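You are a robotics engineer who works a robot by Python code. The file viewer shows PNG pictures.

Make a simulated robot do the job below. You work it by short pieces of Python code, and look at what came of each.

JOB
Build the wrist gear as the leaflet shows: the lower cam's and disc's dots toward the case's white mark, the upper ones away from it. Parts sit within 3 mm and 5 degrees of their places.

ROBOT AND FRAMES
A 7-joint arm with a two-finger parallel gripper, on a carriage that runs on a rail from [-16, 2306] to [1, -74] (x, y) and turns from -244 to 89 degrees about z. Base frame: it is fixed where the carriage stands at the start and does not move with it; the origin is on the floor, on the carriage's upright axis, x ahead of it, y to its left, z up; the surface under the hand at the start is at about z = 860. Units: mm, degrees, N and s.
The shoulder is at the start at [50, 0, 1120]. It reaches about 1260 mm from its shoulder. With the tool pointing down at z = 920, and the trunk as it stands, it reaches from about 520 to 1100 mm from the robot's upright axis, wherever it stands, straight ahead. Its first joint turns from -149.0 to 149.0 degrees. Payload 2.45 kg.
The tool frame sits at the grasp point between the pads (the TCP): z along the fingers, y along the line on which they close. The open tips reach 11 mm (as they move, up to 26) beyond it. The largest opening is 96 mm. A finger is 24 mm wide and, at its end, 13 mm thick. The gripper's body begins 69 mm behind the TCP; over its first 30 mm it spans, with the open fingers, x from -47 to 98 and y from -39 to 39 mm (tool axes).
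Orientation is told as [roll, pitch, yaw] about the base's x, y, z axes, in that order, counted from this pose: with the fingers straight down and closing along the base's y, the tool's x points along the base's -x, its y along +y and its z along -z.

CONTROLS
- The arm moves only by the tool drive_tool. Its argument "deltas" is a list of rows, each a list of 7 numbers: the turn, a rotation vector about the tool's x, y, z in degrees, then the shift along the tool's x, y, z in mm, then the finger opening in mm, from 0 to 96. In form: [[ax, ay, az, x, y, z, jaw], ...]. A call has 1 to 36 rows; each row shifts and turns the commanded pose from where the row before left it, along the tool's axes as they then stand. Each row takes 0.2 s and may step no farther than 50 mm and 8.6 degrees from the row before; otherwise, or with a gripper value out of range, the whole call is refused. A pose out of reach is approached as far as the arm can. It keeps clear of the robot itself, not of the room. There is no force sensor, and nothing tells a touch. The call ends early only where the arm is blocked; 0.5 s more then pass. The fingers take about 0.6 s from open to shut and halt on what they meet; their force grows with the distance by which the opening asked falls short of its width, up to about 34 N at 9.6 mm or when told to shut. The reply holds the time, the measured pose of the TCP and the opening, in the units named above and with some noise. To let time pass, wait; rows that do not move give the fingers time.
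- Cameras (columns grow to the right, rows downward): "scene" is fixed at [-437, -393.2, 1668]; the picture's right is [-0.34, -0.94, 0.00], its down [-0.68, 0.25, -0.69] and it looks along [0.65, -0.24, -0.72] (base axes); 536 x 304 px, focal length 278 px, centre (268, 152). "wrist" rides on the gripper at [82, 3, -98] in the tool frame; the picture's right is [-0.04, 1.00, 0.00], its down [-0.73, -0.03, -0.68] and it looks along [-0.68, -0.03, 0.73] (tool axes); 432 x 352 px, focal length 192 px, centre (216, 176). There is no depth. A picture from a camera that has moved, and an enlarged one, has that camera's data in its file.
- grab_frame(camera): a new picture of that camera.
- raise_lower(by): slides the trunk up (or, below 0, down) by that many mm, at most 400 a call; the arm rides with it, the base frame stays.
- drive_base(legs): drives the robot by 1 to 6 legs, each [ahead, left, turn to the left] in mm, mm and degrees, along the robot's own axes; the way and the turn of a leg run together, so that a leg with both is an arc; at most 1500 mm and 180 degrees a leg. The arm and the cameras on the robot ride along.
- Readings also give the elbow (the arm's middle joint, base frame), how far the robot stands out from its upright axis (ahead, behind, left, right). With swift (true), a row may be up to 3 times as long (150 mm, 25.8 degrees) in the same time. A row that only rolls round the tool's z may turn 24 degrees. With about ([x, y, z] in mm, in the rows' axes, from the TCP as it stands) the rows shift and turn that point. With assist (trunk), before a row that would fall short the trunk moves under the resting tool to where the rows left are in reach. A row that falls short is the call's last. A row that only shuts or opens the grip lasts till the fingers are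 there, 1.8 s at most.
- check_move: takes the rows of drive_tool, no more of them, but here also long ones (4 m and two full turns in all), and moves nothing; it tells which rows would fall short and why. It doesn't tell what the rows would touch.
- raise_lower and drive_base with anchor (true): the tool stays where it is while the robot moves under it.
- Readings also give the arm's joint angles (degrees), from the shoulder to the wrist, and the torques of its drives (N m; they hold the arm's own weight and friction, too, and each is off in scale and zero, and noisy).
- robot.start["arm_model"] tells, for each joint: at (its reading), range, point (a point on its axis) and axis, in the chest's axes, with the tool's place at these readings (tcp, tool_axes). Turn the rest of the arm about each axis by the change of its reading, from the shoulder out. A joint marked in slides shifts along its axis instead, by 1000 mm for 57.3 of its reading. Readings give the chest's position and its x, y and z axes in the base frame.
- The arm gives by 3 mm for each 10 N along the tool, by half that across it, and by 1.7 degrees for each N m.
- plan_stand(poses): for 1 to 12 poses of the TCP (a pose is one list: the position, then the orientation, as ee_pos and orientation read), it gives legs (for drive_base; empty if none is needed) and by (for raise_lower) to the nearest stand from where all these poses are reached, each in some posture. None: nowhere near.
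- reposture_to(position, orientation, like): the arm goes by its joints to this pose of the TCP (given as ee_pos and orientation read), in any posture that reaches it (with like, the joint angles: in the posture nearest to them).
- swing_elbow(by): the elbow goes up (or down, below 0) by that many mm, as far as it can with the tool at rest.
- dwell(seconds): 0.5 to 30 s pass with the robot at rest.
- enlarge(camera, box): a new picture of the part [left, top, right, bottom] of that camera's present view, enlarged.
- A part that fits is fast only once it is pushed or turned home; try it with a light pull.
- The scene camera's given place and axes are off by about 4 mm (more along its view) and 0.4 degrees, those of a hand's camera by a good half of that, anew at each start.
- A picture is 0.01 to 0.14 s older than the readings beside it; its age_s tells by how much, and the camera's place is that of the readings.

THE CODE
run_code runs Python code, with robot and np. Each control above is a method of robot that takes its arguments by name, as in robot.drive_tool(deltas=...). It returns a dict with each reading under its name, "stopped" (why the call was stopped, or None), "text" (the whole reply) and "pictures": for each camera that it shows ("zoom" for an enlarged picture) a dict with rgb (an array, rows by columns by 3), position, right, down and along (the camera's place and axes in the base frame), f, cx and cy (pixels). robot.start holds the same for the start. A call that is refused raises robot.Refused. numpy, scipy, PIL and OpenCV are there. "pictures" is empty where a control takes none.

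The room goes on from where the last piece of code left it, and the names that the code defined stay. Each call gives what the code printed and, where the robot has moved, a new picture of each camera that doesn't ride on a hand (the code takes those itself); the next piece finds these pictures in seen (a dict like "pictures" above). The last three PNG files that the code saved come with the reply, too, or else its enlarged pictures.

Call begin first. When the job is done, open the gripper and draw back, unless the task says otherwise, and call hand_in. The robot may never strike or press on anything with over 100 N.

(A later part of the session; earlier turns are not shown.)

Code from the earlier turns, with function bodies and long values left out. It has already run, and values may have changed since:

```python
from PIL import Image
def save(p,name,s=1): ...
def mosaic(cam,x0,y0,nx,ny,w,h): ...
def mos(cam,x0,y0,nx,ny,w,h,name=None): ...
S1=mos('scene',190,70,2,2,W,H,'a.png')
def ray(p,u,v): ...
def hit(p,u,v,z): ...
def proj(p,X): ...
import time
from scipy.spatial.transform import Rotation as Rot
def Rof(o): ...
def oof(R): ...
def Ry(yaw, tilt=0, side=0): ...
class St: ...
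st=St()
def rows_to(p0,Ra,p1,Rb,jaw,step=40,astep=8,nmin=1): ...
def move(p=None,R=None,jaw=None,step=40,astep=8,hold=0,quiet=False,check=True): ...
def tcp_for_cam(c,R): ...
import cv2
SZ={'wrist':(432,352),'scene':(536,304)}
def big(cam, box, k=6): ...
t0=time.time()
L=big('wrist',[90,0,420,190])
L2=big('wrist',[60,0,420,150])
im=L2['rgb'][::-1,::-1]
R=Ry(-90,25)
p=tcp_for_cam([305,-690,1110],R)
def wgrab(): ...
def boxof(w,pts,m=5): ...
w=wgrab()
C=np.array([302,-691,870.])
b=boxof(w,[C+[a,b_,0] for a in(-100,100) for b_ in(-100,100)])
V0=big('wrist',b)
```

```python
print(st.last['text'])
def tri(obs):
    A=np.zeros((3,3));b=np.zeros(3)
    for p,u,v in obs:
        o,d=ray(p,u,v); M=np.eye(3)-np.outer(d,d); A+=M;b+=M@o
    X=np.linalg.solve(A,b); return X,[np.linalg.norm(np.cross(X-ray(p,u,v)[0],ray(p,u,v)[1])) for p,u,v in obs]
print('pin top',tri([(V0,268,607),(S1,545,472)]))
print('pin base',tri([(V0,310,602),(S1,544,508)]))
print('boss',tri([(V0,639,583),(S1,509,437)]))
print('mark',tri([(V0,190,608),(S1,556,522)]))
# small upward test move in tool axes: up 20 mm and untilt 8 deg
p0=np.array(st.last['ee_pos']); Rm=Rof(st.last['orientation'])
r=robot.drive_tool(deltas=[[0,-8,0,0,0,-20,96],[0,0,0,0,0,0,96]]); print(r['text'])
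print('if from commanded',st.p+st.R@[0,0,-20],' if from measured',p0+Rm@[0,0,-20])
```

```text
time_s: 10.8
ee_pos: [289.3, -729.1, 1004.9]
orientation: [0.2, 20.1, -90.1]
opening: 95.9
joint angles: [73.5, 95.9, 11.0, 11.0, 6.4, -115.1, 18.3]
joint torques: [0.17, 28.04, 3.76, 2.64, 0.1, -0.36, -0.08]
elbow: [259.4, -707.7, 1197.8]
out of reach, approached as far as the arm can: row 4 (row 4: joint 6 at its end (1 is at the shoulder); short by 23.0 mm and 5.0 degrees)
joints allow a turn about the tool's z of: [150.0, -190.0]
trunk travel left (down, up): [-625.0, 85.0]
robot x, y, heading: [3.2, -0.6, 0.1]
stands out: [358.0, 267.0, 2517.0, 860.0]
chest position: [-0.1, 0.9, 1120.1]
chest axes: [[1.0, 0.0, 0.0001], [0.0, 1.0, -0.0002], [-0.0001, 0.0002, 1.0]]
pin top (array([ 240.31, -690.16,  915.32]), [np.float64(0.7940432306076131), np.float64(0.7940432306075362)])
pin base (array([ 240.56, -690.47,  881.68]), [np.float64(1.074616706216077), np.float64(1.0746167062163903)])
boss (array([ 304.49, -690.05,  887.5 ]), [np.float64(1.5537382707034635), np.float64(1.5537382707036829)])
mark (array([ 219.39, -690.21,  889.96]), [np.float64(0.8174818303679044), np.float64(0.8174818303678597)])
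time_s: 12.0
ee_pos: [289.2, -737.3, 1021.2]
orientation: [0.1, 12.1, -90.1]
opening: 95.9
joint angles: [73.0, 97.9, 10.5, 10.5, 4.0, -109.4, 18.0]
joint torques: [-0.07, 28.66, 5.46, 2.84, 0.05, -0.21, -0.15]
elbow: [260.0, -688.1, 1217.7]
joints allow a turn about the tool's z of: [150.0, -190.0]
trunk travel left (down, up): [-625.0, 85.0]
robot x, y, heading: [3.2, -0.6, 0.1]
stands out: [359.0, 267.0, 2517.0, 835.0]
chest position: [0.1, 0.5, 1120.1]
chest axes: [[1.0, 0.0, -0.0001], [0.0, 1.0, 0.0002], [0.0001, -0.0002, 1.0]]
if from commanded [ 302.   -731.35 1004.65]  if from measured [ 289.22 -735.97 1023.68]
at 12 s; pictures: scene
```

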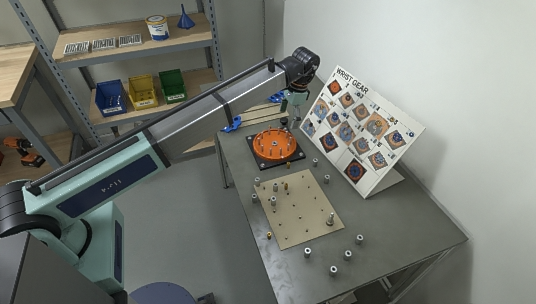

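```python
st.p=p0+Rm@[0,0,-20]; st.R=Rm@Rot.from_rotvec([0,np.radians(-8),0]).as_matrix()
def move(p=None,R=None,jaw=None,step=40,astep=8,hold=0,quiet=False):
    p=st.p.copy() if p is None else np.array(p,float); R=st.R if R is None else R; jaw=st.jaw if jaw is None else jaw
    rows=rows_to(st.p,st.R,p,R,jaw,step,astep)+[[0,0,0,0,0,0,float(jaw)]]*hold
    for i in range(0,len(rows),36):
        r=robot.drive_tool(deltas=rows[i:i+36]); st.last=r
        if r['stopped'] or 'out of reach' in r['text']:
            print('STOPPED',r['text']); st.p=np.array(r['ee_pos']); st.R=Rof(r['orientation']); st.jaw=jaw
            raise RuntimeError('stopped')
    st.p=p; st.R=R; st.jaw=jaw
    e=np.array(r['ee_pos'])-p; ea=np.degrees(Rot.from_matrix(Rof(r['orientation'])@R.T).as_rotvec())
    if not quiet: print('at',np.array(r['ee_pos']),np.array(r['orientation']),'err',e,ea,'open',r['opening'],'tq',r['joint torques'][:4],'t',r['time_s'])
    return r
move([303,-720,1000],Ry(-90))
for i in range(3): move(hold=2)
print('x')
for i in range(5): move(st.p+[0.5,0,0],hold=1)
for i in range(5): move(st.p-[0.5,0,0],hold=1)
print('y')
for i in range(5): move(st.p+[0,0.5,0],hold=1)
for i in range(5): move(st.p-[0,0.5,0],hold=1)
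print('z')
for i in range(5): move(st.p+[0,0,0.5],hold=1)
for i in range(5): move(st.p-[0,0,0.5],hold=1)
```

```text
at [ 302.6 -720.9 1000.2] [  0.1   0.3 -90.1] err [-0.4 -0.9  0.2] [ 0.3 -0.1 -0.1] open 95.9 tq [0.49, 26.3, 4.42, 2.99] t 12.9
at [ 302.7 -720.8 1000.2] [  0.2   0.3 -90.1] err [-0.3 -0.8  0.2] [ 0.3 -0.2 -0.1] open 95.9 tq [-0.39, 26.76, 4.27, 3.32] t 13.6
at [ 302.8 -720.8 1000.2] [  0.2   0.3 -90.1] err [-0.2 -0.8  0.2] [ 0.3 -0.2 -0.1] open 95.9 tq [-0.58, 25.95, 4.27, 3.47] t 14.3
at [ 302.8 -720.8 1000.2] [  0.2   0.3 -90.1] err [-0.2 -0.8  0.2] [ 0.3 -0.2 -0.1] open 95.9 tq [-0.44, 25.42, 3.78, 2.86] t 15.0
x
at [ 303.4 -720.2  999.5] [  0.2   0.3 -90.1] err [-0.1 -0.2 -0.5] [ 0.3 -0.2 -0.1] open 95.9 tq [-0.59, 25.23, 5.35, 3.07] t 15.5
at [ 304.  -720.6  999.8] [  0.2   0.3 -90.1] err [ 0.  -0.6 -0.2] [ 0.3 -0.2 -0.1] open 95.9 tq [-1.43, 25.87, 4.91, 2.91] t 16.1
at [ 305.  -721.1 1000.1] [  0.2   0.3 -90.1] err [ 0.5 -1.1  0.1] [ 0.3 -0.2 -0.1] open 95.9 tq [-1.12, 26.05, 5.08, 2.63] t 16.5
at [ 305.  -721.1 1000.1] [  0.2   0.3 -90.1] err [ 0.  -1.1  0.1] [ 0.3 -0.2 -0.1] open 95.9 tq [-0.13, 25.95, 4.11, 2.13] t 17.0
at [ 305.1 -720.6 1000.1] [  0.2   0.3 -90.1] err [-0.4 -0.6  0.1] [ 0.3 -0.2 -0.1] open 95.9 tq [0.48, 25.76, 4.68, 3.11] t 17.5
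at [ 305.7 -719.9 1000.3] [  0.2   0.3 -90.1] err [0.7 0.1 0.3] [ 0.3 -0.2 -0.1] open 95.9 tq [-0.58, 26.3, 4.4, 1.7] t 18.1
at [ 305.7 -719.9 1000.3] [  0.2   0.3 -90.1] err [1.2 0.1 0.3] [ 0.3 -0.2 -0.1] open 95.9 tq [-0.58, 25.9, 4.85, 2.87] t 18.5
at [ 305.3 -720.4  999.2] [  0.2   0.3 -90.1] err [ 1.3 -0.4 -0.8] [ 0.3 -0.2 -0.1] open 95.9 tq [-0.85, 25.79, 4.11, 2.87] t 19.0
at [ 304.2 -720.3 1000.8] [  0.2   0.3 -90.1] err [ 0.7 -0.3  0.8] [ 0.3 -0.2 -0.1] open 95.9 tq [-0.03, 26.73, 4.65, 2.42] t 19.6
at [ 304.2 -720.4 1000.8] [  0.2   0.3 -90.1] err [ 1.2 -0.4  0.8] [ 0.3 -0.2 -0.1] open 95.9 tq [-0.61, 25.37, 4.58, 3.45] t 20.0
y
at [ 304.1 -719.9  999.7] [  0.2   0.3 -90.1] err [ 1.1 -0.4 -0.3] [ 0.3 -0.2 -0.1] open 95.9 tq [-1.3, 26.23, 4.41, 2.66] t 20.7
at [ 303.2 -718.3  999.6] [  0.2   0.3 -90.1] err [ 0.2  0.7 -0.4] [ 0.3 -0.2 -0.1] open 95.9 tq [0.16, 26.99, 4.22, 2.92] t 21.1
at [ 303.2 -718.4  999.6] [  0.2   0.3 -90.1] err [ 0.2  0.1 -0.4] [ 0.3 -0.2 -0.1] open 95.9 tq [-0.88, 26.07, 5.0, 3.45] t 21.6
at [ 303.  -717.6  999.9] [  0.2   0.3 -90.1] err [ 0.   0.4 -0.1] [ 0.3 -0.2 -0.1] open 95.9 tq [-0.56, 26.86, 4.05, 2.86] t 22.3
at [ 302.3 -716.9  999.1] [  0.2   0.3 -90.1] err [-0.7  0.6 -0.9] [ 0.3 -0.2 -0.1] open 95.9 tq [-0.56, 25.88, 4.44, 2.25] t 22.8
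at [ 302.2 -717.   999.1] [  0.2   0.3 -90.1] err [-0.8  1.  -0.9] [ 0.3 -0.2 -0.1] open 95.9 tq [-0.38, 25.61, 3.81, 2.59] t 23.2
at [ 303.5 -718.8  999.3] [  0.2   0.3 -90.1] err [ 0.5 -0.3 -0.7] [ 0.3 -0.2 -0.1] open 95.9 tq [-0.17, 26.51, 4.1, 2.91] t 23.7
at [ 304.1 -718.7  999.6] [  0.2   0.3 -90.1] err [ 1.1  0.3 -0.4] [ 0.3 -0.2 -0.1] open 95.9 tq [-0.79, 25.33, 4.79, 2.63] t 24.3
at [ 304.1 -718.7  999.6] [  0.2   0.3 -90.1] err [ 1.1  0.8 -0.4] [ 0.3 -0.2 -0.1] open 95.9 tq [-0.07, 26.01, 4.54, 2.67] t 24.7
at [ 304.1 -718.7  999.7] [  0.2   0.3 -90.1] err [ 1.1  1.3 -0.3] [ 0.3 -0.2 -0.1] open 95.9 tq [-0.53, 26.22, 4.75, 2.89] t 25.2
z
at [ 304.  -719.4 1000.5] [  0.2   0.3 -90.1] err [1.  0.6 0. ] [ 0.3 -0.2 -0.1] open 95.9 tq [0.34, 26.99, 4.43, 2.85] t 25.7
at [ 304.  -719.5 1000.5] [  0.2   0.3 -90.1] err [ 1.   0.5 -0.5] [ 0.3 -0.2 -0.1] open 95.9 tq [-0.49, 26.36, 4.56, 3.02] t 26.2
at [ 303.6 -719.5 1001.4] [  0.2   0.3 -90.1] err [ 0.6  0.5 -0.1] [ 0.3 -0.2 -0.1] open 95.9 tq [-0.38, 27.04, 5.03, 3.18] t 26.7
at [ 304.6 -720.3 1001. ] [  0.2   0.3 -90.1] err [ 1.6 -0.3 -1. ] [ 0.3 -0.2 -0.1] open 95.9 tq [-0.04, 26.01, 4.24, 3.49] t 27.2
at [ 303.9 -720.1 1002.2] [  0.2   0.3 -90.1] err [ 0.9 -0.1 -0.3] [ 0.3 -0.2 -0.1] open 95.9 tq [0.19, 25.98, 4.56, 2.81] t 27.7
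at [ 303.9 -720.1 1002.2] [  0.2   0.3 -90.1] err [ 0.9 -0.1  0.2] [ 0.3 -0.2 -0.1] open 95.9 tq [-0.23, 26.2, 4.76, 2.85] t 28.2
at [ 303.9 -719.  1001.8] [  0.2   0.3 -90.1] err [0.9 1.  0.3] [ 0.3 -0.2 -0.1] open 95.9 tq [-0.44, 25.83, 4.72, 2.12] t 28.7
at [ 303.6 -720.7 1000.4] [  0.2   0.3 -90.1] err [ 0.6 -0.7 -0.6] [ 0.3 -0.2 -0.1] open 95.9 tq [-0.65, 26.09, 4.32, 2.36] t 29.5
at [ 303.7 -720.5 1000.5] [  0.2   0.3 -90.1] err [ 0.7 -0.5  0. ] [ 0.3 -0.2 -0.1] open 95.9 tq [-0.95, 26.18, 4.56, 2.95] t 30.0
at [ 304.6 -719.3 1000.4] [  0.2   0.3 -90.1] err [1.6 0.7 0.4] [ 0.3 -0.2 -0.1] open 95.9 tq [-1.03, 25.08, 4.11, 3.27] t 30.6
at 31 s; pictures: scene
```

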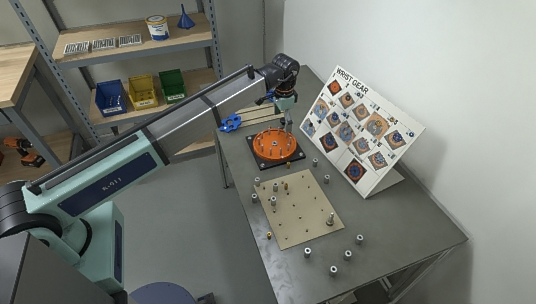

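```python
def zoomat(X,w=None,k=6,cam='wrist'):
    if w is None: w=robot.grab_frame(camera=cam)['pictures'][cam]
    Wd,Ht=SZ[cam]; u,v=proj(w,X); a,b=Wd/k,Ht/k
    x=min(max(u-a/2,0),Wd-a); y=min(max(v-b/2,0),Ht-b)
    return robot.enlarge(camera=cam,box=[x,y,x+a,y+b])['pictures']['zoom']
BOSS=np.array([304.5,-690,887.5]); MARK=np.array([219.4,-690.2,890.])
def blob(p,X,thr=None,rad=60):
    u,v=proj(p,X); g=p['rgb'].min(2).astype(float)
    yy,xx=np.mgrid[:g.shape[0],:g.shape[1]]; near=(xx-u)**2+(yy-v)**2<rad**2
    t=(np.percentile(g[near],99)+np.percentile(g[near],20))/2
    n,lab,stt,cen=cv2.connectedComponentsWithStats(((g>t)).astype(np.uint8))
    best=min([i for i in range(1,n) if stt[i,4]>100],key=lambda i:np.hypot(cen[i][0]-u,cen[i][1]-v))
    return cen[best]+0.5,stt[best,4]
w=wgrab(); z=zoomat(BOSS,w); save(z,'a.png')
for d in [[0,0,0]]+[[.4,0,0]]*6+[[0,.4,0]]*6+[[-1,0,0]]*3+[[0,-1,0]]*3:
    r=move(st.p+d,hold=2,quiet=True)
    z=zoomat(BOSS,w); c,a=blob(z,BOSS,rad=100)
    # camera position implied by picture, taking boss as fixed
    o,dd=ray(z,*c); Xh=hit(z,*c,887.5)
    print(st.p,np.array(r['ee_pos']),'cam',z['position'],'boss hit',Xh[:2],'px',c-[z['cx'],z['cy']],a)
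```

```text
[ 303. -720. 1000.] [ 304.7 -719.3 1000.4] cam [ 308.1 -636.6 1098.4] boss hit [ 306.09 -687.47] px [  -4.84 -639.68] 11449
[ 303.4 -720.  1000. ] [ 304.7 -719.3 1000.4] cam [ 308.1 -636.6 1098.4] boss hit [ 306.1  -687.47] px [  -4.71 -639.7 ] 11429
[ 303.8 -720.  1000. ] [ 305.4 -720.6  998.5] cam [ 309.3 -638.4 1098.4] boss hit [ 306.04 -688.77] px [ -11.   -641.73] 11464
[ 304.2 -720.  1000. ] [ 305.4 -720.6  998.5] cam [ 309.3 -638.4 1098.4] boss hit [ 306.09 -688.77] px [ -10.8  -641.78] 11455
[ 304.6 -720.  1000. ] [ 305.4 -720.6  998.5] cam [ 309.3 -638.4 1098.4] boss hit [ 306.09 -688.74] px [ -10.8  -641.96] 11485
[ 305. -720. 1000.] [ 305.4 -720.6  998.5] cam [ 309.3 -638.4 1098.4] boss hit [ 306.1  -688.77] px [ -10.75 -641.72] 11446
[ 305.4 -720.  1000. ] [ 305.8 -719.6  999.4] cam [ 308.5 -638.3 1098.3] boss hit [ 304.23 -689.56] px [ -18.58 -637.11] 11386
[ 305.4 -719.6 1000. ] [ 305.8 -719.6  999.4] cam [ 308.4 -638.3 1098.3] boss hit [ 304.15 -689.53] px [ -18.49 -637.33] 11393
[ 305.4 -719.2 1000. ] [ 305.8 -719.6  999.4] cam [ 308.4 -638.3 1098.3] boss hit [ 304.16 -689.53] px [ -18.54 -637.34] 11402
[ 305.4 -718.8 1000. ] [ 306.8 -718.  1000.5] cam [ 310.3 -636.6 1098.4] boss hit [ 305.26 -688.76] px [ -20.3  -630.85] 11331
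[ 305.4 -718.4 1000. ] [ 306.8 -718.  1000.5] cam [ 310.3 -636.6 1098.4] boss hit [ 305.3  -688.75] px [ -20.15 -630.86] 11332
[ 305.4 -718.  1000. ] [ 306.8 -717.2  999.2] cam [ 310.1 -635.5 1099.1] boss hit [ 304.83 -688.58] px [ -21.98 -624.41] 11259
[ 305.4 -717.6 1000. ] [ 305.5 -718.5  999.8] cam [ 308.4 -634.5 1097.7] boss hit [ 304.17 -688.09] px [ -15.96 -620.55] 11299
[ 304.4 -717.6 1000. ] [ 304.4 -717.   999.1] cam [ 307.6 -634.7 1098.3] boss hit [ 304.46 -688.57] px [  -9.6  -618.72] 11273
[ 303.4 -717.6 1000. ] [ 303.9 -717.1 1000.1] cam [ 306.2 -635.6 1099.8] boss hit [ 303.14 -688.93] px [  -7.22 -626.54] 11232
[ 302.4 -717.6 1000. ] [ 301.  -717.1  999.8] cam [ 305.2 -635.4 1099. ] boss hit [ 304.83 -689.  ] px [   5.86 -622.16] 11175
[ 302.4 -718.6 1000. ] [ 302.4 -717.8 1000.3] cam [ 306.7 -636.4 1098.7] boss hit [ 305.64 -688.72] px [   1.81 -630.75] 11289
[ 302.4 -719.6 1000. ] [ 302.6 -719.4  999.8] cam [ 304.4 -636.6 1099.5] boss hit [ 303.64 -687.89] px [   3.82 -637.46] 11385
[ 302.4 -720.6 1000. ] [ 303.3 -720.1  999.4] cam [ 306.3 -638.8 1099. ] boss hit [ 305.03 -688.76] px [  -0.33 -646.41] 11514
at 44 s; pictures: scene, a.png
```

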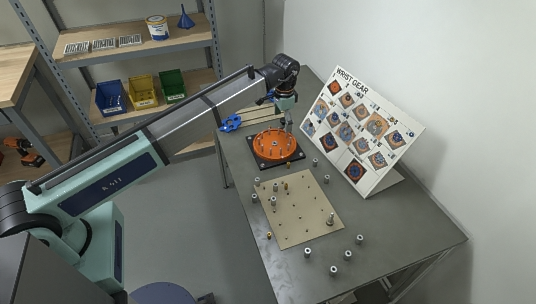

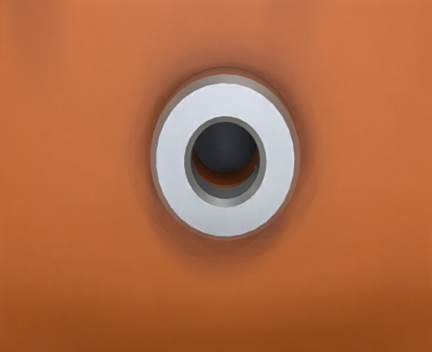

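```python
CC=np.array([304.5,-689.5])
PINS=np.array([[CC[0]+64*np.cos(np.radians(180+36*i)),CC[1]+64*np.sin(np.radians(180+36*i)),915.] for i in range(10)])
views=[]
def look(name=None,pts=None,m=8):
    r=robot.dwell(seconds=0.5); w=wgrab()
    V=big('wrist',boxof(w,pts,m)); V['ee']=np.array(r['ee_pos']); V['ori']=np.array(r['orientation']); V['cmd_p']=st.p.copy(); V['cmd_R']=st.R.copy(); V['j']=r['joint angles']
    if name: save(V,name)
    return V
move([304,-690,960],Ry(-90))
V=look('a.png',np.vstack([PINS,MARK,BOSS])); views.append(V); print(V['rgb'].shape)
```

```text
at [ 306.1 -688.2  958.8] [  0.2   0.2 -90.1] err [ 2.1  1.8 -1.2] [ 0.2 -0.2 -0.1] open 95.9 tq [-1.13, 25.42, 3.92, 1.74] t 44.7
(931, 1093, 3)
at 45 s; pictures: scene, a.png
```

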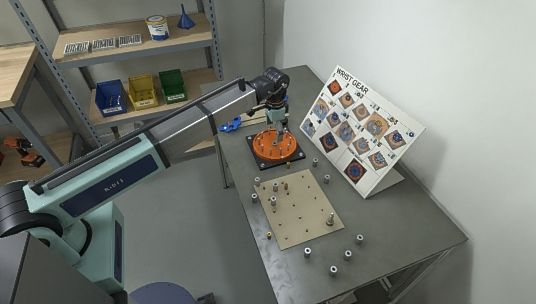

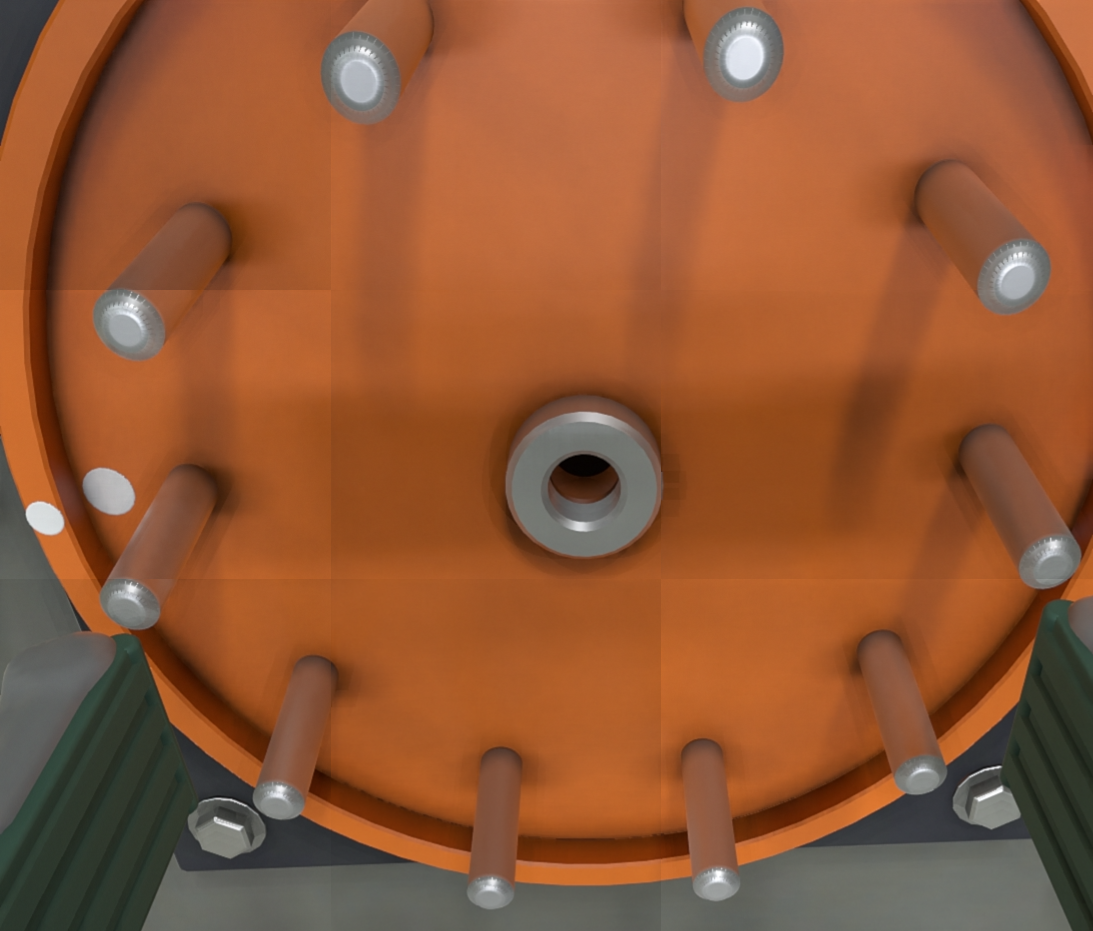

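```python
FE=np.vstack([PINS,MARK,BOSS])
t0=time.time()
for (dx,dy,z,yaw,tilt) in [(0,0,990,-45,0),(0,0,965,0,0),(10,10,975,45,0),(0,10,965,85,0),(0,20,1040,0,0),(0,0,975,-135,0),(0,0,965,-180,0),(0,10,1000,-220,0),(0,50,985,-90,0),(0,70,1000,-90,-20),(40,20,960,-70,0),(-40,10,1060,-90,0)]:
    R=Ry(yaw,tilt)
    # go by way of intermediate yaw so the turn is the intended way round
    y0=st.__dict__.get('yaw',-90)
    n=int(abs(yaw-y0)//100)+1
    for k in range(1,n): move(None,Ry(y0+(yaw-y0)*k/n),quiet=True)
    move([304+dx,-690+dy,z],R); st.yaw=yaw
    views.append(look(None,FE))
print(time.time()-t0)
def sheet(ims,name,h=400,cols=4):
    ims=[cv2.resize(i,(int(i.shape[1]*h/i.shape[0]),h),interpolation=cv2.INTER_AREA) for i in ims]
    wmax=max(i.shape[1] for i in ims); rows=int(np.ceil(len(ims)/cols))
    out=np.zeros((rows*h,cols*wmax,3),np.uint8)
    for k,i in enumerate(ims): out[k//cols*h:k//cols*h+h,k%cols*wmax:k%cols*wmax+i.shape[1]]=i
    Image.fromarray(out).save(name)
sheet([v['rgb'] for v in views],'a.png',h=280)
```

```text
at [ 306.1 -689.9  989.2] [  0.3   0.1 -45. ] err [ 2.1  0.1 -0.8] [ 0.28 -0.14 -0.  ] open 95.9 tq [0.09, 26.14, 4.56, 3.03] t 46.8
at [ 305.7 -689.1  965.6] [0.3 0.1 0. ] err [1.7 0.9 0.6] [ 0.3  0.1 -0. ] open 95.9 tq [0.16, 25.14, 3.14, 2.01] t 48.9
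at [ 314.6 -679.8  974.7] [ 0.2 -0.2 45. ] err [ 0.6  0.2 -0.3] [0.28 0.   0.  ] open 95.9 tq [-0.95, 24.34, 3.79, 1.48] t 51.1
at [ 305.1 -679.3  963.6] [ 0.2 -0.2 85. ] err [ 1.1  0.7 -1.4] [0.22 0.18 0.  ] open 95.9 tq [0.47, 25.22, 2.62, 2.06] t 53.0
at [ 304.2 -670.2 1039.5] [0.1 0.  0.1] err [ 0.2 -0.2 -0.5] [0.1 0.  0.1] open 95.9 tq [-1.1, 25.17, 7.25, 4.66] t 56.3
at [ 305.  -690.8  974.9] [  -0.3    0.2 -135.2] err [ 1.  -0.8 -0.1] [ 0.35  0.07 -0.2 ] open 95.9 tq [-0.92, 25.12, 3.57, 1.61] t 61.2
at [ 303.6 -689.3  964.8] [  0.1   0.  180.1] err [-0.4  0.7 -0.2] [-0.1 -0.   0.1] open 95.9 tq [-0.38, 25.39, 3.04, 1.16] t 63.4
at [ 306.3 -678.5 1000.4] [  0.1  -0.2 139.9] err [2.3 1.5 0.4] [ 0.05  0.22 -0.1 ] open 95.9 tq [-0.3, 24.44, 4.95, 3.91] t 65.5
at [ 304.5 -639.5  983.2] [  0.1  -0.3 -89.8] err [ 0.5  0.5 -1.8] [-0.3 -0.1  0.2] open 95.9 tq [0.73, 22.96, 3.47, 2.75] t 70.7
at [ 305.3 -620.4  999.8] [ -0.3 -19.9 -89.9] err [ 1.3 -0.4 -0.2] [ 0.1   0.28 -0.  ] open 95.9 tq [-1.04, 20.69, 4.84, 3.22] t 72.3
at [ 346.8 -669.1  958.9] [  0.1   0.3 -70. ] err [ 2.8  0.9 -1.1] [ 0.32  0.01 -0.  ] open 95.9 tq [-0.79, 24.52, 2.01, 0.95] t 74.1
at [ 263.6 -680.8 1056.2] [ -0.1   0.2 -90.1] err [-0.4 -0.8 -3.8] [ 0.2  0.1 -0.1] open 95.9 tq [-0.82, 23.79, 9.03, 5.87] t 75.9
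68.5011796951294
at 76 s; pictures: scene, a.png
```

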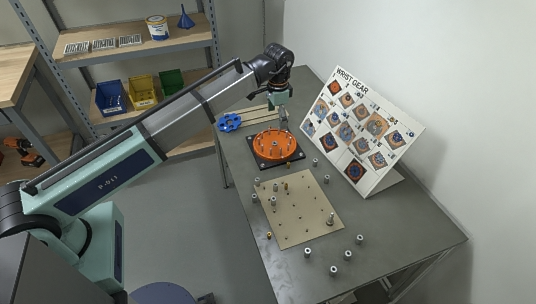

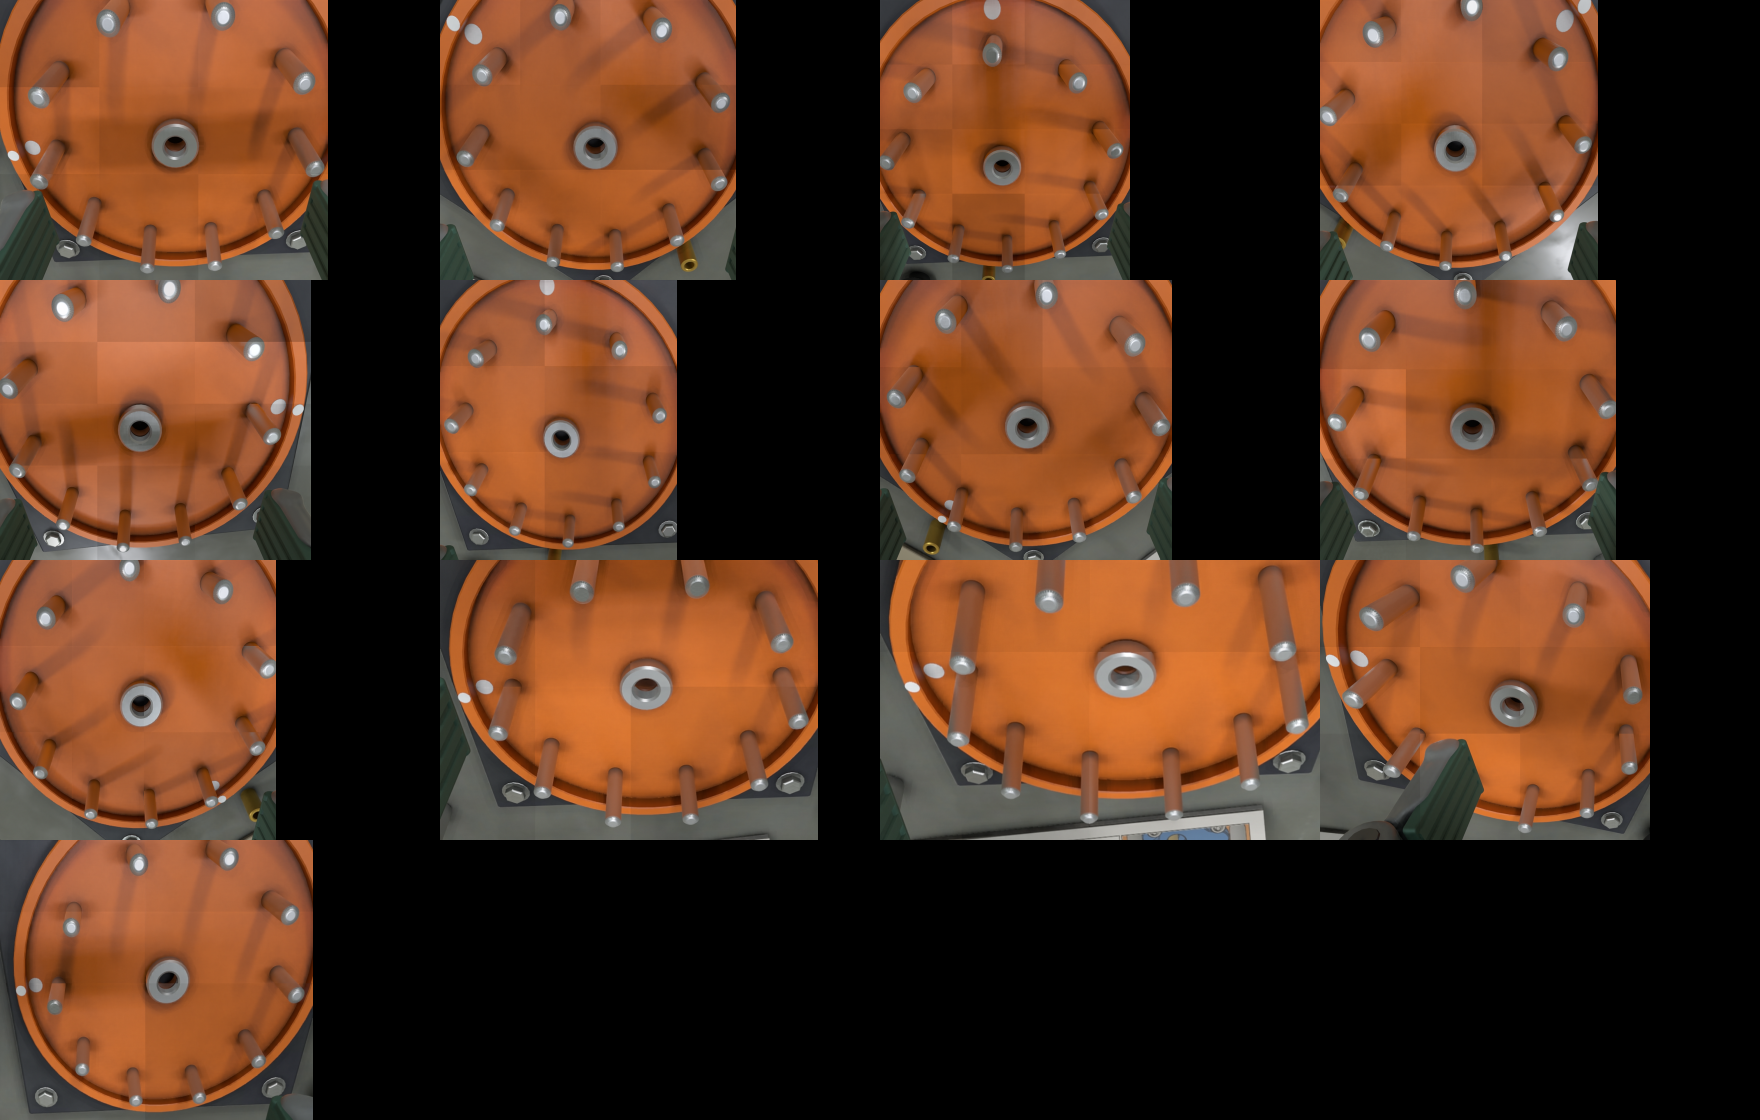

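```python
from scipy.optimize import least_squares
from scipy import ndimage as ndi
def chan(p,kind):
    key='_'+kind
    if key not in p:
        a=p['rgb'].astype(np.float32)
        if kind=='gray': g=a.mean(2)
        elif kind=='br': g=100*(a[...,2]+5)/(a[...,0]+5)
        elif kind=='b': g=a[...,2]
        elif kind=='blue': g=100*(a[...,2]-a[...,0])/(a.sum(2)/3+20)
        elif kind=='yel': g=100*((a[...,0]+a[...,1])/2-a[...,2])/(a.sum(2)/3+20)
        elif kind=='org': g=100*(a[...,0]-a[...,1])/(a.sum(2)/3+20)
        p[key]=cv2.GaussianBlur(g,(0,0),0.8)
    return p[key]
def circ(c,r,t,n=None):
    c=np.asarray(c,float)
    if n is None: e1=np.array([1.,0,0]);e2=np.array([0,1.,0])
    else:
        n=np.asarray(n,float); n=n/np.linalg.norm(n); e1=np.array([1.,0,0])-n*n[0]; e1/=np.linalg.norm(e1); e2=np.cross(n,e1)
    return c+r*(np.cos(t)[:,None]*e1+np.sin(t)[:,None]*e2)
def edges(p,P,Pout,kind,pol,search=6,minG=1.0):
    # P: curve points, Pout: points slightly outward. pol=+1: value rises outward, -1 falls, 0 either
    g=chan(p,kind); uv=proj(p,P); 
    tan=np.gradient(uv,axis=0); nn=np.stack([tan[:,1],-tan[:,0]],1); nn/=np.linalg.norm(nn,axis=1)[:,None]+1e-12
    nn*=np.sign(((proj(p,Pout)-uv)*nn).sum(1))[:,None]
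    s=np.arange(-search-1,search+1.01,0.5); Q=uv[:,None,:]+nn[:,None,:]*s[None,:,None]
    val=ndi.map_coordinates(g,[Q[...,1]-0.5,Q[...,0]-0.5],order=1,mode='constant',cval=np.nan)
    G=(val[:,2:]-val[:,:-2]); G=np.abs(G) if pol==0 else G*pol; ss=s[1:-1]
    ok=~np.isnan(G).any(1); G=np.nan_to_num(G); k=np.argmax(G[:,1:-1],1)+1; i=np.arange(len(k))
    a,b,c=G[i,k-1],G[i,k],G[i,k+1]; den=a-2*b+c; off=np.where(np.abs(den)>1e-9,0.5*(a-c)/np.where(np.abs(den)>1e-9,den,1),0).clip(-1,1)
    d=ss[k]+0.5*off; ok&=(b>minG)&(k>1)&(k<G.shape[1]-2)
    return uv+nn*d[:,None],nn,b,ok
def backp(p,uv,z):
    d=np.array(p['along'])+np.outer((uv[:,0]-p['cx'])/p['f'],p['right'])+np.outer((uv[:,1]-p['cy'])/p['f'],p['down'])
    o=np.array(p['position']); return o+d*((z-o[2])/d[:,2])[:,None]
def fitcirc(p,c,r,kind,pol,searches=(10,5,3),freer=True,t=None,minG=1.0,mask=None):
    c=np.array(c,float); t=np.linspace(0,2*np.pi,72,endpoint=False) if t is None else t
    for s in searches:
        q,nn,G,ok=edges(p,circ(c,r,t),circ(c,r+0.3,t),kind,pol,s,minG)
        if mask is not None: ok&=mask(q)
        if ok.sum()<8: return None
        X=backp(p,q[ok],c[2])
        f=lambda a:np.hypot(X[:,0]-a[0],X[:,1]-a[1])-(a[2] if freer else r)
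        sol=least_squares(f,[c[0],c[1],r],loss='cauchy',f_scale=0.12); c[:2]=sol.x[:2]; r=sol.x[2] if freer else r
    res=f(sol.x); inl=np.abs(res)<0.25
    return dict(c=c,r=r,n=int(inl.sum()),N=len(t),rms=float(np.sqrt(np.mean(res[inl]**2))) if inl.any() else 9,uv=proj(p,c),q=q[ok],inl=inl)
def greyblob(p,X,rad_mm=5,amin=0.4,amax=2.0,r=4):
    g=chan(p,'br'); u,v=proj(p,X)
    E=proj(p,circ(X,r,np.linspace(0,2*np.pi,24,endpoint=False))); area=cv2.contourArea(E.astype(np.float32))
    if 'lab' not in p: p['lab']=cv2.connectedComponentsWithStats(cv2.morphologyEx((g>72).astype(np.uint8),cv2.MORPH_OPEN,np.ones((5,5))))
    n,lab,stt,cen=p['lab']; best=None
    for i in range(1,n):
        if amin*area<stt[i,4]<amax*area:
            Y=hit(p,cen[i][0]+.5,cen[i][1]+.5,X[2]); d=np.linalg.norm(Y-X)
            if d<rad_mm and (best is None or d<best[0]): best=(d,Y)
    return None if best is None else best[1]
FEAT=[(np.r_[P[:2],913.5],4.0) for P in PINS]+[(np.array([219.4,-690.2,890.]),2.5),(np.array([226.5,-690.2,881.5]),3.5),(np.array([304.5,-690,886.5]),11.)]
allv=[V0]+views
obs=[]
for vi,V in enumerate(allv):
    line=[]
    for fi,(X,r) in enumerate(FEAT):
        Y=greyblob(V,X,r=r)
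        if Y is None: line.append('  -  '); continue
        f=fitcirc(V,Y,r,'br',-1,minG=3)
        if f is None or f['n']<45: line.append('  x  '); continue
        obs.append((vi,fi,f['uv'],f['r'])); line.append('%5.2f'%f['r'])
    print(vi,' '.join(line))
```

```text
0  4.11  4.14  4.24  4.20  4.16  4.16  4.15  4.14  4.13  4.12   -     -   11.58
1  4.22   -     -     -     -    4.25  4.22  4.19  4.21  4.21   -    4.16 12.33
2  4.18  4.22  4.16   -     -    4.18  4.23  4.16  4.16  4.18   -    4.13 12.25
3  4.22  4.20  4.19  4.14   -     -     -    4.18  4.19  4.19   -    4.11 12.28
4  4.18  4.14  4.17  4.18  4.19   -     -     -    4.14  4.20  2.90  4.11 12.12
5  4.24  4.20  4.17  4.19  4.19  4.20   -     -     -    4.16   -    4.12   x  
6  4.11  4.10  4.10  4.13  4.07  4.07  4.17  4.12  4.07  4.12   -    4.08 12.12
7   -     -     -    4.17  4.21  4.19  4.17  4.17  4.16  4.18  3.00   x   12.24
8   -     -     -    4.22  4.22  4.21  4.20  4.23  4.16   -     -     -   12.35
9   -    4.21  4.15  4.16  4.18  4.16  4.18  4.21  4.11   -     -     -   12.23
10  4.15   -     -     -     -    4.19  4.12  4.15  4.15  4.14   -    4.14 12.27
11   -     -     -     -     -    4.18  4.19  4.10  4.10   -     -    4.16 12.34
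12  4.19   -     -     -     -    4.23  4.20  4.20  4.20  4.20   -    4.15 12.35
13  4.06  4.15  4.10  4.05  4.06  4.16  4.07  4.05  4.04  4.07   -    4.12 12.06
at 76 s; pictures: none, as the robot has not moved
```

```python
def Rcam(p): 
    M=np.stack([p['right'],p['down'],p['along']],1); U,_,Vt=np.linalg.svd(M); return U@Vt
def withpose(p,o,R):
    q=dict(p); q['position']=np.array(o); q['right'],q['down'],q['along']=R[:,0].copy(),R[:,1].copy(),R[:,2].copy(); return q
rv=lambda v:Rot.from_rotvec(np.radians(v)).as_matrix()
vr=lambda M:np.degrees(Rot.from_matrix(M).as_rotvec())
# nominal mount from data
Ms=[Rof(V['ori']).T@Rcam(V) for V in views]; Mn=Rot.from_matrix(Ms).mean().as_matrix()
tn=np.mean([Rof(V['ori']).T@(V['position']-V['ee']) for V in views],0); print(Mn,tn,np.std([Rof(V['ori']).T@(V['position']-V['ee']) for V in views],0), np.std([vr(M@Mn.T) for M in Ms],0))
def model(g):
    cx,cy,Rr,ph,z=g[:5]
    P=[[cx+Rr*np.cos(np.radians(ph+36*i)),cy+Rr*np.sin(np.radians(ph+36*i)),z] for i in range(10)]
    return np.array(P+[g[5:8],g[8:11]])
O=[o for o in obs if o[1]<12]
def resid(x,parts=False):
    g=x[:11]; he=x[11:17]; fs=x[17]; cp=x[18:].reshape(-1,6); P=model(g); out=[];pr=[]
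    for vi,V in enumerate(allv):
        o=V['position']+cp[vi,:3]; R=rv(cp[vi,3:])@Rcam(V); q=withpose(V,o,R); q['f']=V['f']*(1+fs/100)
        for (v,fi,uv,r) in O:
            if v==vi: out+=list((proj(q,P[fi])-uv)/0.5)
        # given camera pose = true pose composed with fixed error
        og=o+R@he[:3]; Rg=R@rv(he[3:])
        pr+=list((og-V['position'])/0.7)+list(vr(Rg@Rcam(V).T)/0.15)
    pr+=[fs/0.05]
    if parts: return np.array(out),np.array(pr[:-1]).reshape(-1,6)
    return np.r_[out,pr]
x0=np.r_[304.5,-689.5,64,180,913.5,219.4,-690.2,890,226.5,-690.2,881.5,np.zeros(7),np.zeros(6*len(allv))]
sol=least_squares(resid,x0,loss='soft_l1',f_scale=2); x=sol.x
a,b=resid(x,True); print('px rms',a.std()*0.5); print('case',x[:11]); print('he',x[11:18]); print(b*np.r_[[.7]*3,[.15]*3])
cov=np.linalg.inv(sol.jac.T@sol.jac); print('sd',np.sqrt(np.diag(cov))[:18])
```

```text
[[-0.04 -0.73 -0.68]
 [ 1.   -0.03 -0.03]
 [-0.   -0.68  0.73]] [ 82.25   3.39 -98.42] [0.68 0.91 0.74] [0.05 0.08 0.1 ]
px rms 0.1729914095257968
case [ 304.48 -690.94   62.1   180.16  919.1   221.31 -691.15  892.67  228.84 -691.13  884.71]
he [-0.53 -0.09 -3.31  0.26  0.33 -0.26 -0.01]
[[ 0.32 -0.06 -0.05  0.09 -0.    0.06]
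 [ 0.33 -0.35 -0.38 -0.09  0.01  0.02]
 [-0.33 -0.25 -0.77  0.   -0.    0.04]
 [-0.24  0.93  0.05  0.05 -0.09 -0.07]
 [-0.35  0.01 -0.02  0.06  0.    0.  ]
 [-0.85 -0.97 -0.13 -0.02  0.01  0.14]
 [ 0.93 -0.12  0.02 -0.02  0.04  0.04]
 [ 0.05 -0.2   0.23  0.01  0.01 -0.05]
 [ 0.63  0.49 -0.39 -0.03 -0.05  0.03]
 [ 0.23  0.92 -0.71 -0.05 -0.04 -0.06]
 [-0.04 -0.02  1.03 -0.03 -0.04 -0.14]
 [-0.54  0.06  0.67  0.05  0.15 -0.04]
 [-0.23 -0.37  0.23 -0.05  0.   -0.05]
 [ 0.15  0.08  0.3  -0.02 -0.03  0.02]]
sd [0.24 0.25 0.34 0.28 1.66 0.52 0.49 1.64 0.48 0.45 1.62 0.47 1.26 1.76 0.05 0.19 0.21 0.04]
at 76 s; pictures: none, as the robot has not moved
```

```python
he=x[11:17].copy(); CASE=x[:11].copy()
Mt=Mn@rv(he[3:]).T; tt=tn-Mt@he[:3]; print(Mt,tt)
def fixcam(p):
    R=Rcam(p)@rv(he[3:]).T; o=np.array(p['position'])-R@he[:3]; return withpose(p,o,R)
def toolcam(p): return withpose(p,tt,Mt)   # picture's camera in tool frame
def toolpose(p):
    R=Rcam(p)@Mt.T; return p['position']-R@tt,R
move([304,-660,1040],Ry(-90))
ims=[];FV={}
for j in (96,40,16):
    r=move(jaw=j,hold=4); 
    Z=big('wrist',[110,125,330,235]); FV[j]=(Z,r['opening']); ims.append(Z['rgb']); print(Z['cx'],Z['cy'],Z['f'],Z['rgb'].shape)
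for n,i in zip('abc',ims): Image.fromarray(i).save(n+'.png')
```

```text
[[-0.05 -0.73 -0.68]
 [ 1.   -0.03 -0.03]
 [ 0.   -0.68  0.73]] [ 79.9    3.81 -96.06]
at [ 305.  -661.7 1038.3] [ -0.3   0.3 -90.1] err [ 1.  -1.7 -1.7] [ 0.3  0.3 -0.1] open 95.9 tq [-1.01, 22.94, 6.23, 4.93] t 77.2
at [ 305.2 -661.6 1038.2] [ -0.2   0.4 -90.1] err [ 1.2 -1.6 -1.8] [ 0.4  0.2 -0.1] open 95.9 tq [-0.93, 24.45, 6.85, 4.47] t 78.2
635.8 305.8 1153.0 (659, 1319, 3)
at [ 305.2 -661.6 1038.2] [ -0.2   0.4 -90.1] err [ 1.2 -1.6 -1.8] [ 0.4  0.2 -0.1] open 39.5 tq [-0.34, 24.08, 6.15, 5.11] t 80.0
635.8 305.8 1153.0 (659, 1319, 3)
at [ 305.2 -661.6 1038.2] [ -0.2   0.4 -90.1] err [ 1.2 -1.6 -1.8] [ 0.4  0.2 -0.1] open 15.5 tq [-0.51, 24.14, 6.74, 4.64] t 81.4
635.8 305.8 1153.0 (659, 1319, 3)
at 81 s; pictures: scene, a.png, b.png, c.png
```

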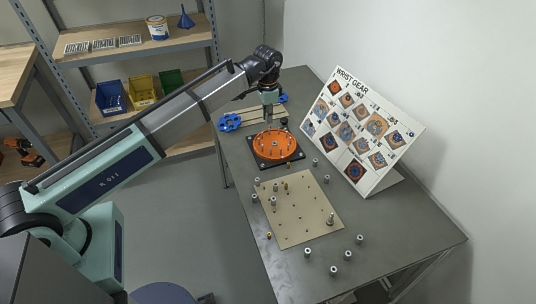

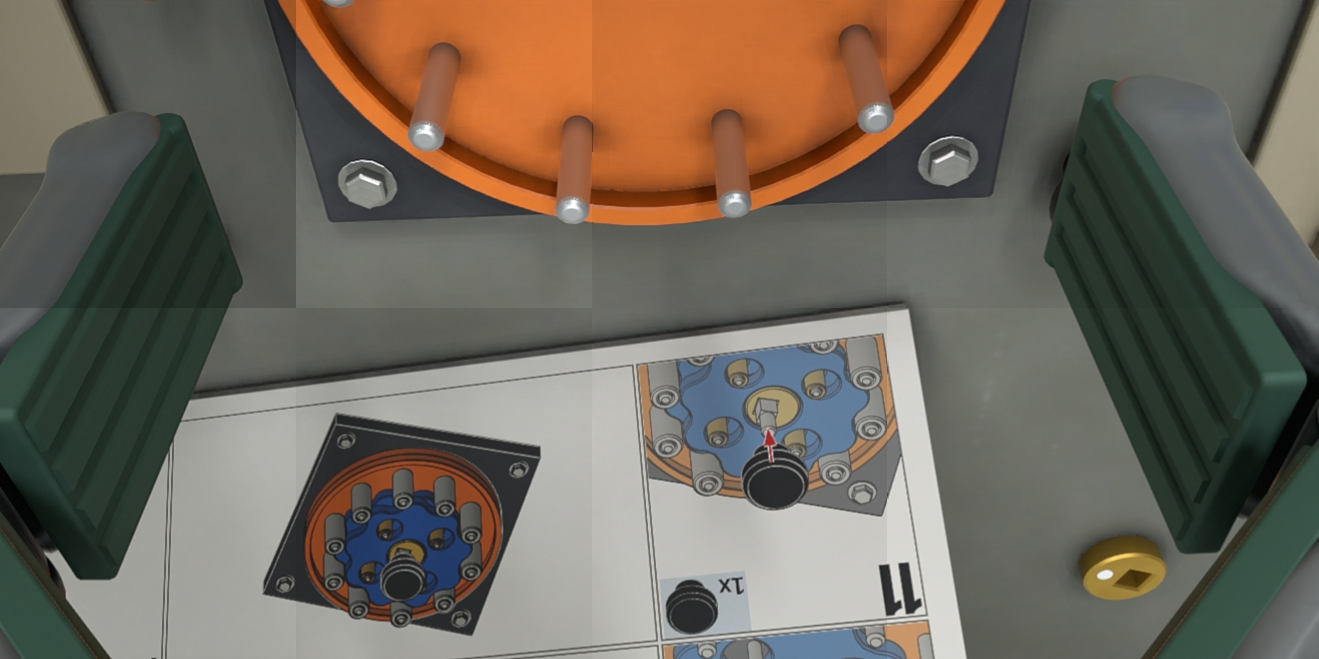

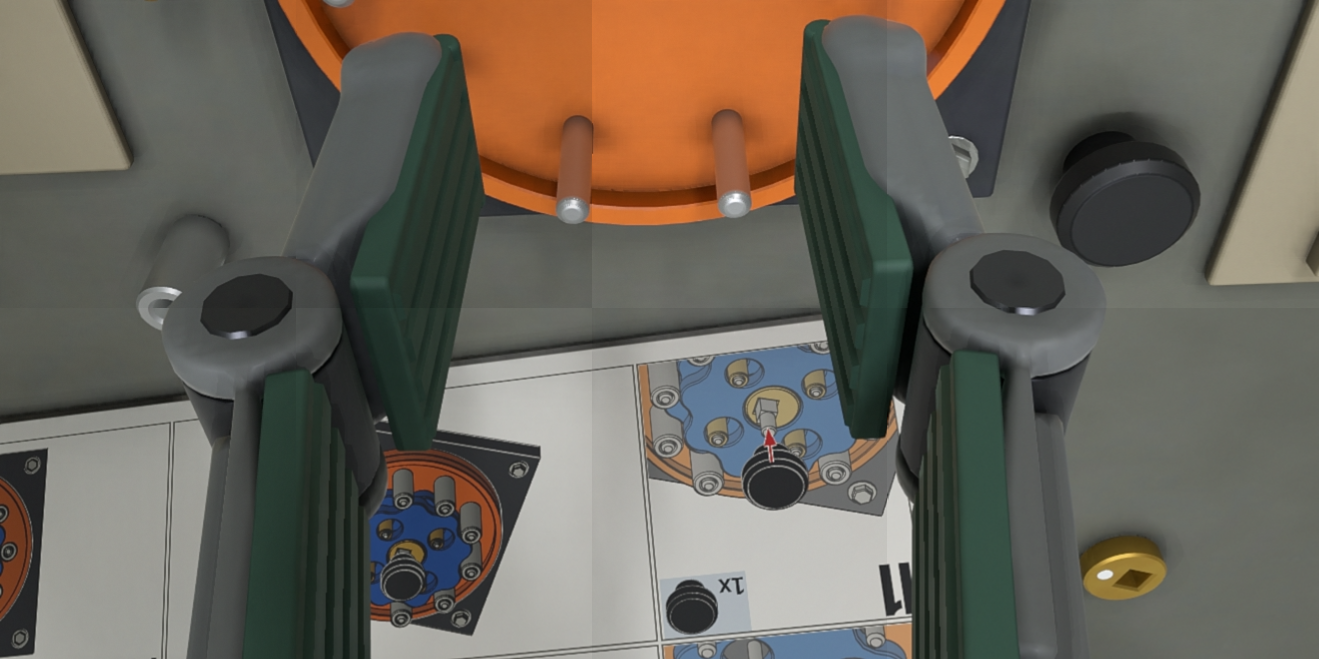

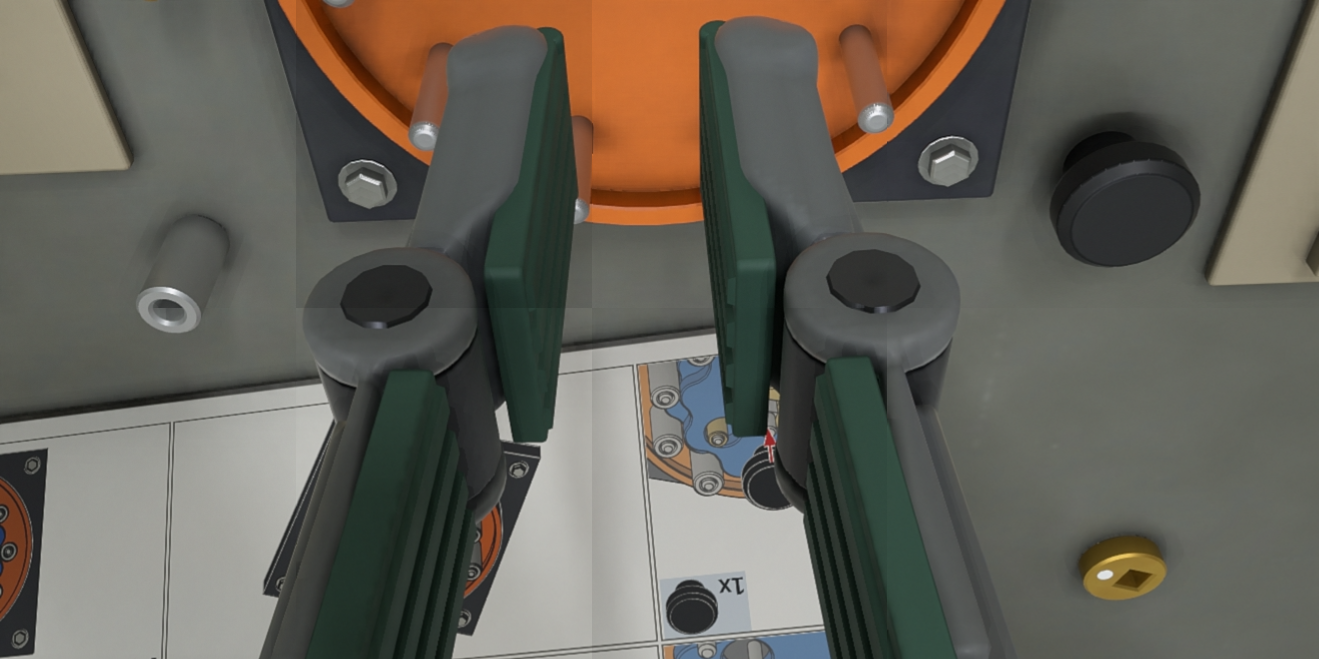

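```python
cor={96:[((181,116),(1090,82)),((242,283),(1045,258)),((20,412),(1258,378)),((116,574),(1178,548))],
     40:[((457,37),(806,23)),((484,192),(795,182)),((386,282),(875,262)),((431,446),(852,434))],
     16:[((562,31),(701,24)),((574,190),(702,186)),((521,270),(737,262)),((548,440),(732,433))]}
for j,L_ in cor.items():
    Z,op=FV[j]; T=toolcam(Z)
    for l,r_ in L_:
        o,d1=ray(T,*l); _,d2=ray(T,*r_)
        A=o+d1*(-op/2-o[1])/d1[1]; B=o+d2*(op/2-o[1])/d2[1]
        # symmetric solve: points differ by (0,op,0)
        s=np.linalg.lstsq(np.stack([-d1,d2],1),np.array([0,op,0]),rcond=None)[0]
        print(j,o+d1*s[0],o+d2*s[1])
```

```text
96 [ 13.18 -48.04   7.73] [12.98 47.86  7.6 ]
96 [-10.62 -48.15   7.56] [-10.9   47.75   7.32]
96 [ 14.22 -47.92 -35.37] [ 13.97  47.98 -35.65]
96 [ -7.75 -48.07 -35.59] [ -7.87  47.83 -35.76]
40 [ 13.96 -19.75  20.55] [13.9  19.75 20.52]
40 [ -8.68 -19.86  21.3 ] [-8.84 19.64 21.18]
40 [ 18.49 -19.47 -26.26] [ 18.67  20.03 -26.11]
40 [ -2.9  -19.51 -25.56] [ -2.95  19.99 -25.61]
16 [15.08 -7.61 18.92] [15.19  7.89 18.99]
16 [-4.67 -7.79 15.72] [-4.75  7.71 15.67]
16 [ 25.72  -7.07 -33.69] [ 25.75   8.43 -33.67]
16 [  5.75  -7.17 -32.65] [  5.82   8.33 -32.56]
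at 81 s; pictures: none, as the robot has not moved
```

```python
st.p=st.p+[1,0,0]   # my book-keeping of the aim was about 1 mm off
def turnto(p,yaw,tilt=0,side=0,jaw=None,quiet=True,**k):
    y0=st.yaw; n=int(abs(yaw-y0)//120)+1; p0=st.p.copy(); p=np.array(p,float)
    for i in range(1,n): move(p0+(p-p0)*i/n,Ry(y0+(yaw-y0)*i/n),jaw=jaw,quiet=True,**k)
    r=move(p,Ry(yaw,tilt,side),jaw=jaw,quiet=quiet,**k); st.yaw=yaw; return r
def look(name=None,pts=None,m=8):
    r=robot.dwell(seconds=0.5); w=fixcam(wgrab())
    V=fixcam(big('wrist',boxof(w,pts,m))); V['ee']=np.array(r['ee_pos']); V['ori']=np.array(r['orientation']); V['cmd_p']=st.p.copy(); V['cmd_R']=st.R.copy(); V['j']=r['joint angles']; V['op']=r['opening']; V['w']=w
    if name: save(V,name)
    return V
def around(X,r,h=0): 
    X=np.array(X,float); return np.array([X+[r*np.cos(a),r*np.sin(a),z] for a in np.linspace(0,2*np.pi,8,endpoint=False) for z in (0,h)])
turnto([520,-570,1000],-45,jaw=96,quiet=False)
A1=look('a.png',around([509,-550,872],62)); save(A1['w'],'b.png',2)
turnto([620,-840,1000],-55,quiet=False)
B1=look('c.png',around([625,-828,868],62))
```

```text
at [ 518.1 -571.1 1001.3] [ -0.1   0.  -45.3] err [-1.9 -1.1  1.3] [-0.07  0.07 -0.3 ] open 96.2 tq [-1.21, 25.82, 5.38, 3.7] t 83.1
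at [ 621.2 -841.3  998.4] [  0.2   0.3 -55. ] err [ 1.2 -1.3 -1.6] [ 0.36  0.01 -0.  ] open 96.2 tq [-0.54, 34.05, 3.09, 1.26] t 85.7
at 86 s; pictures: scene, a.png, b.png, c.png
```

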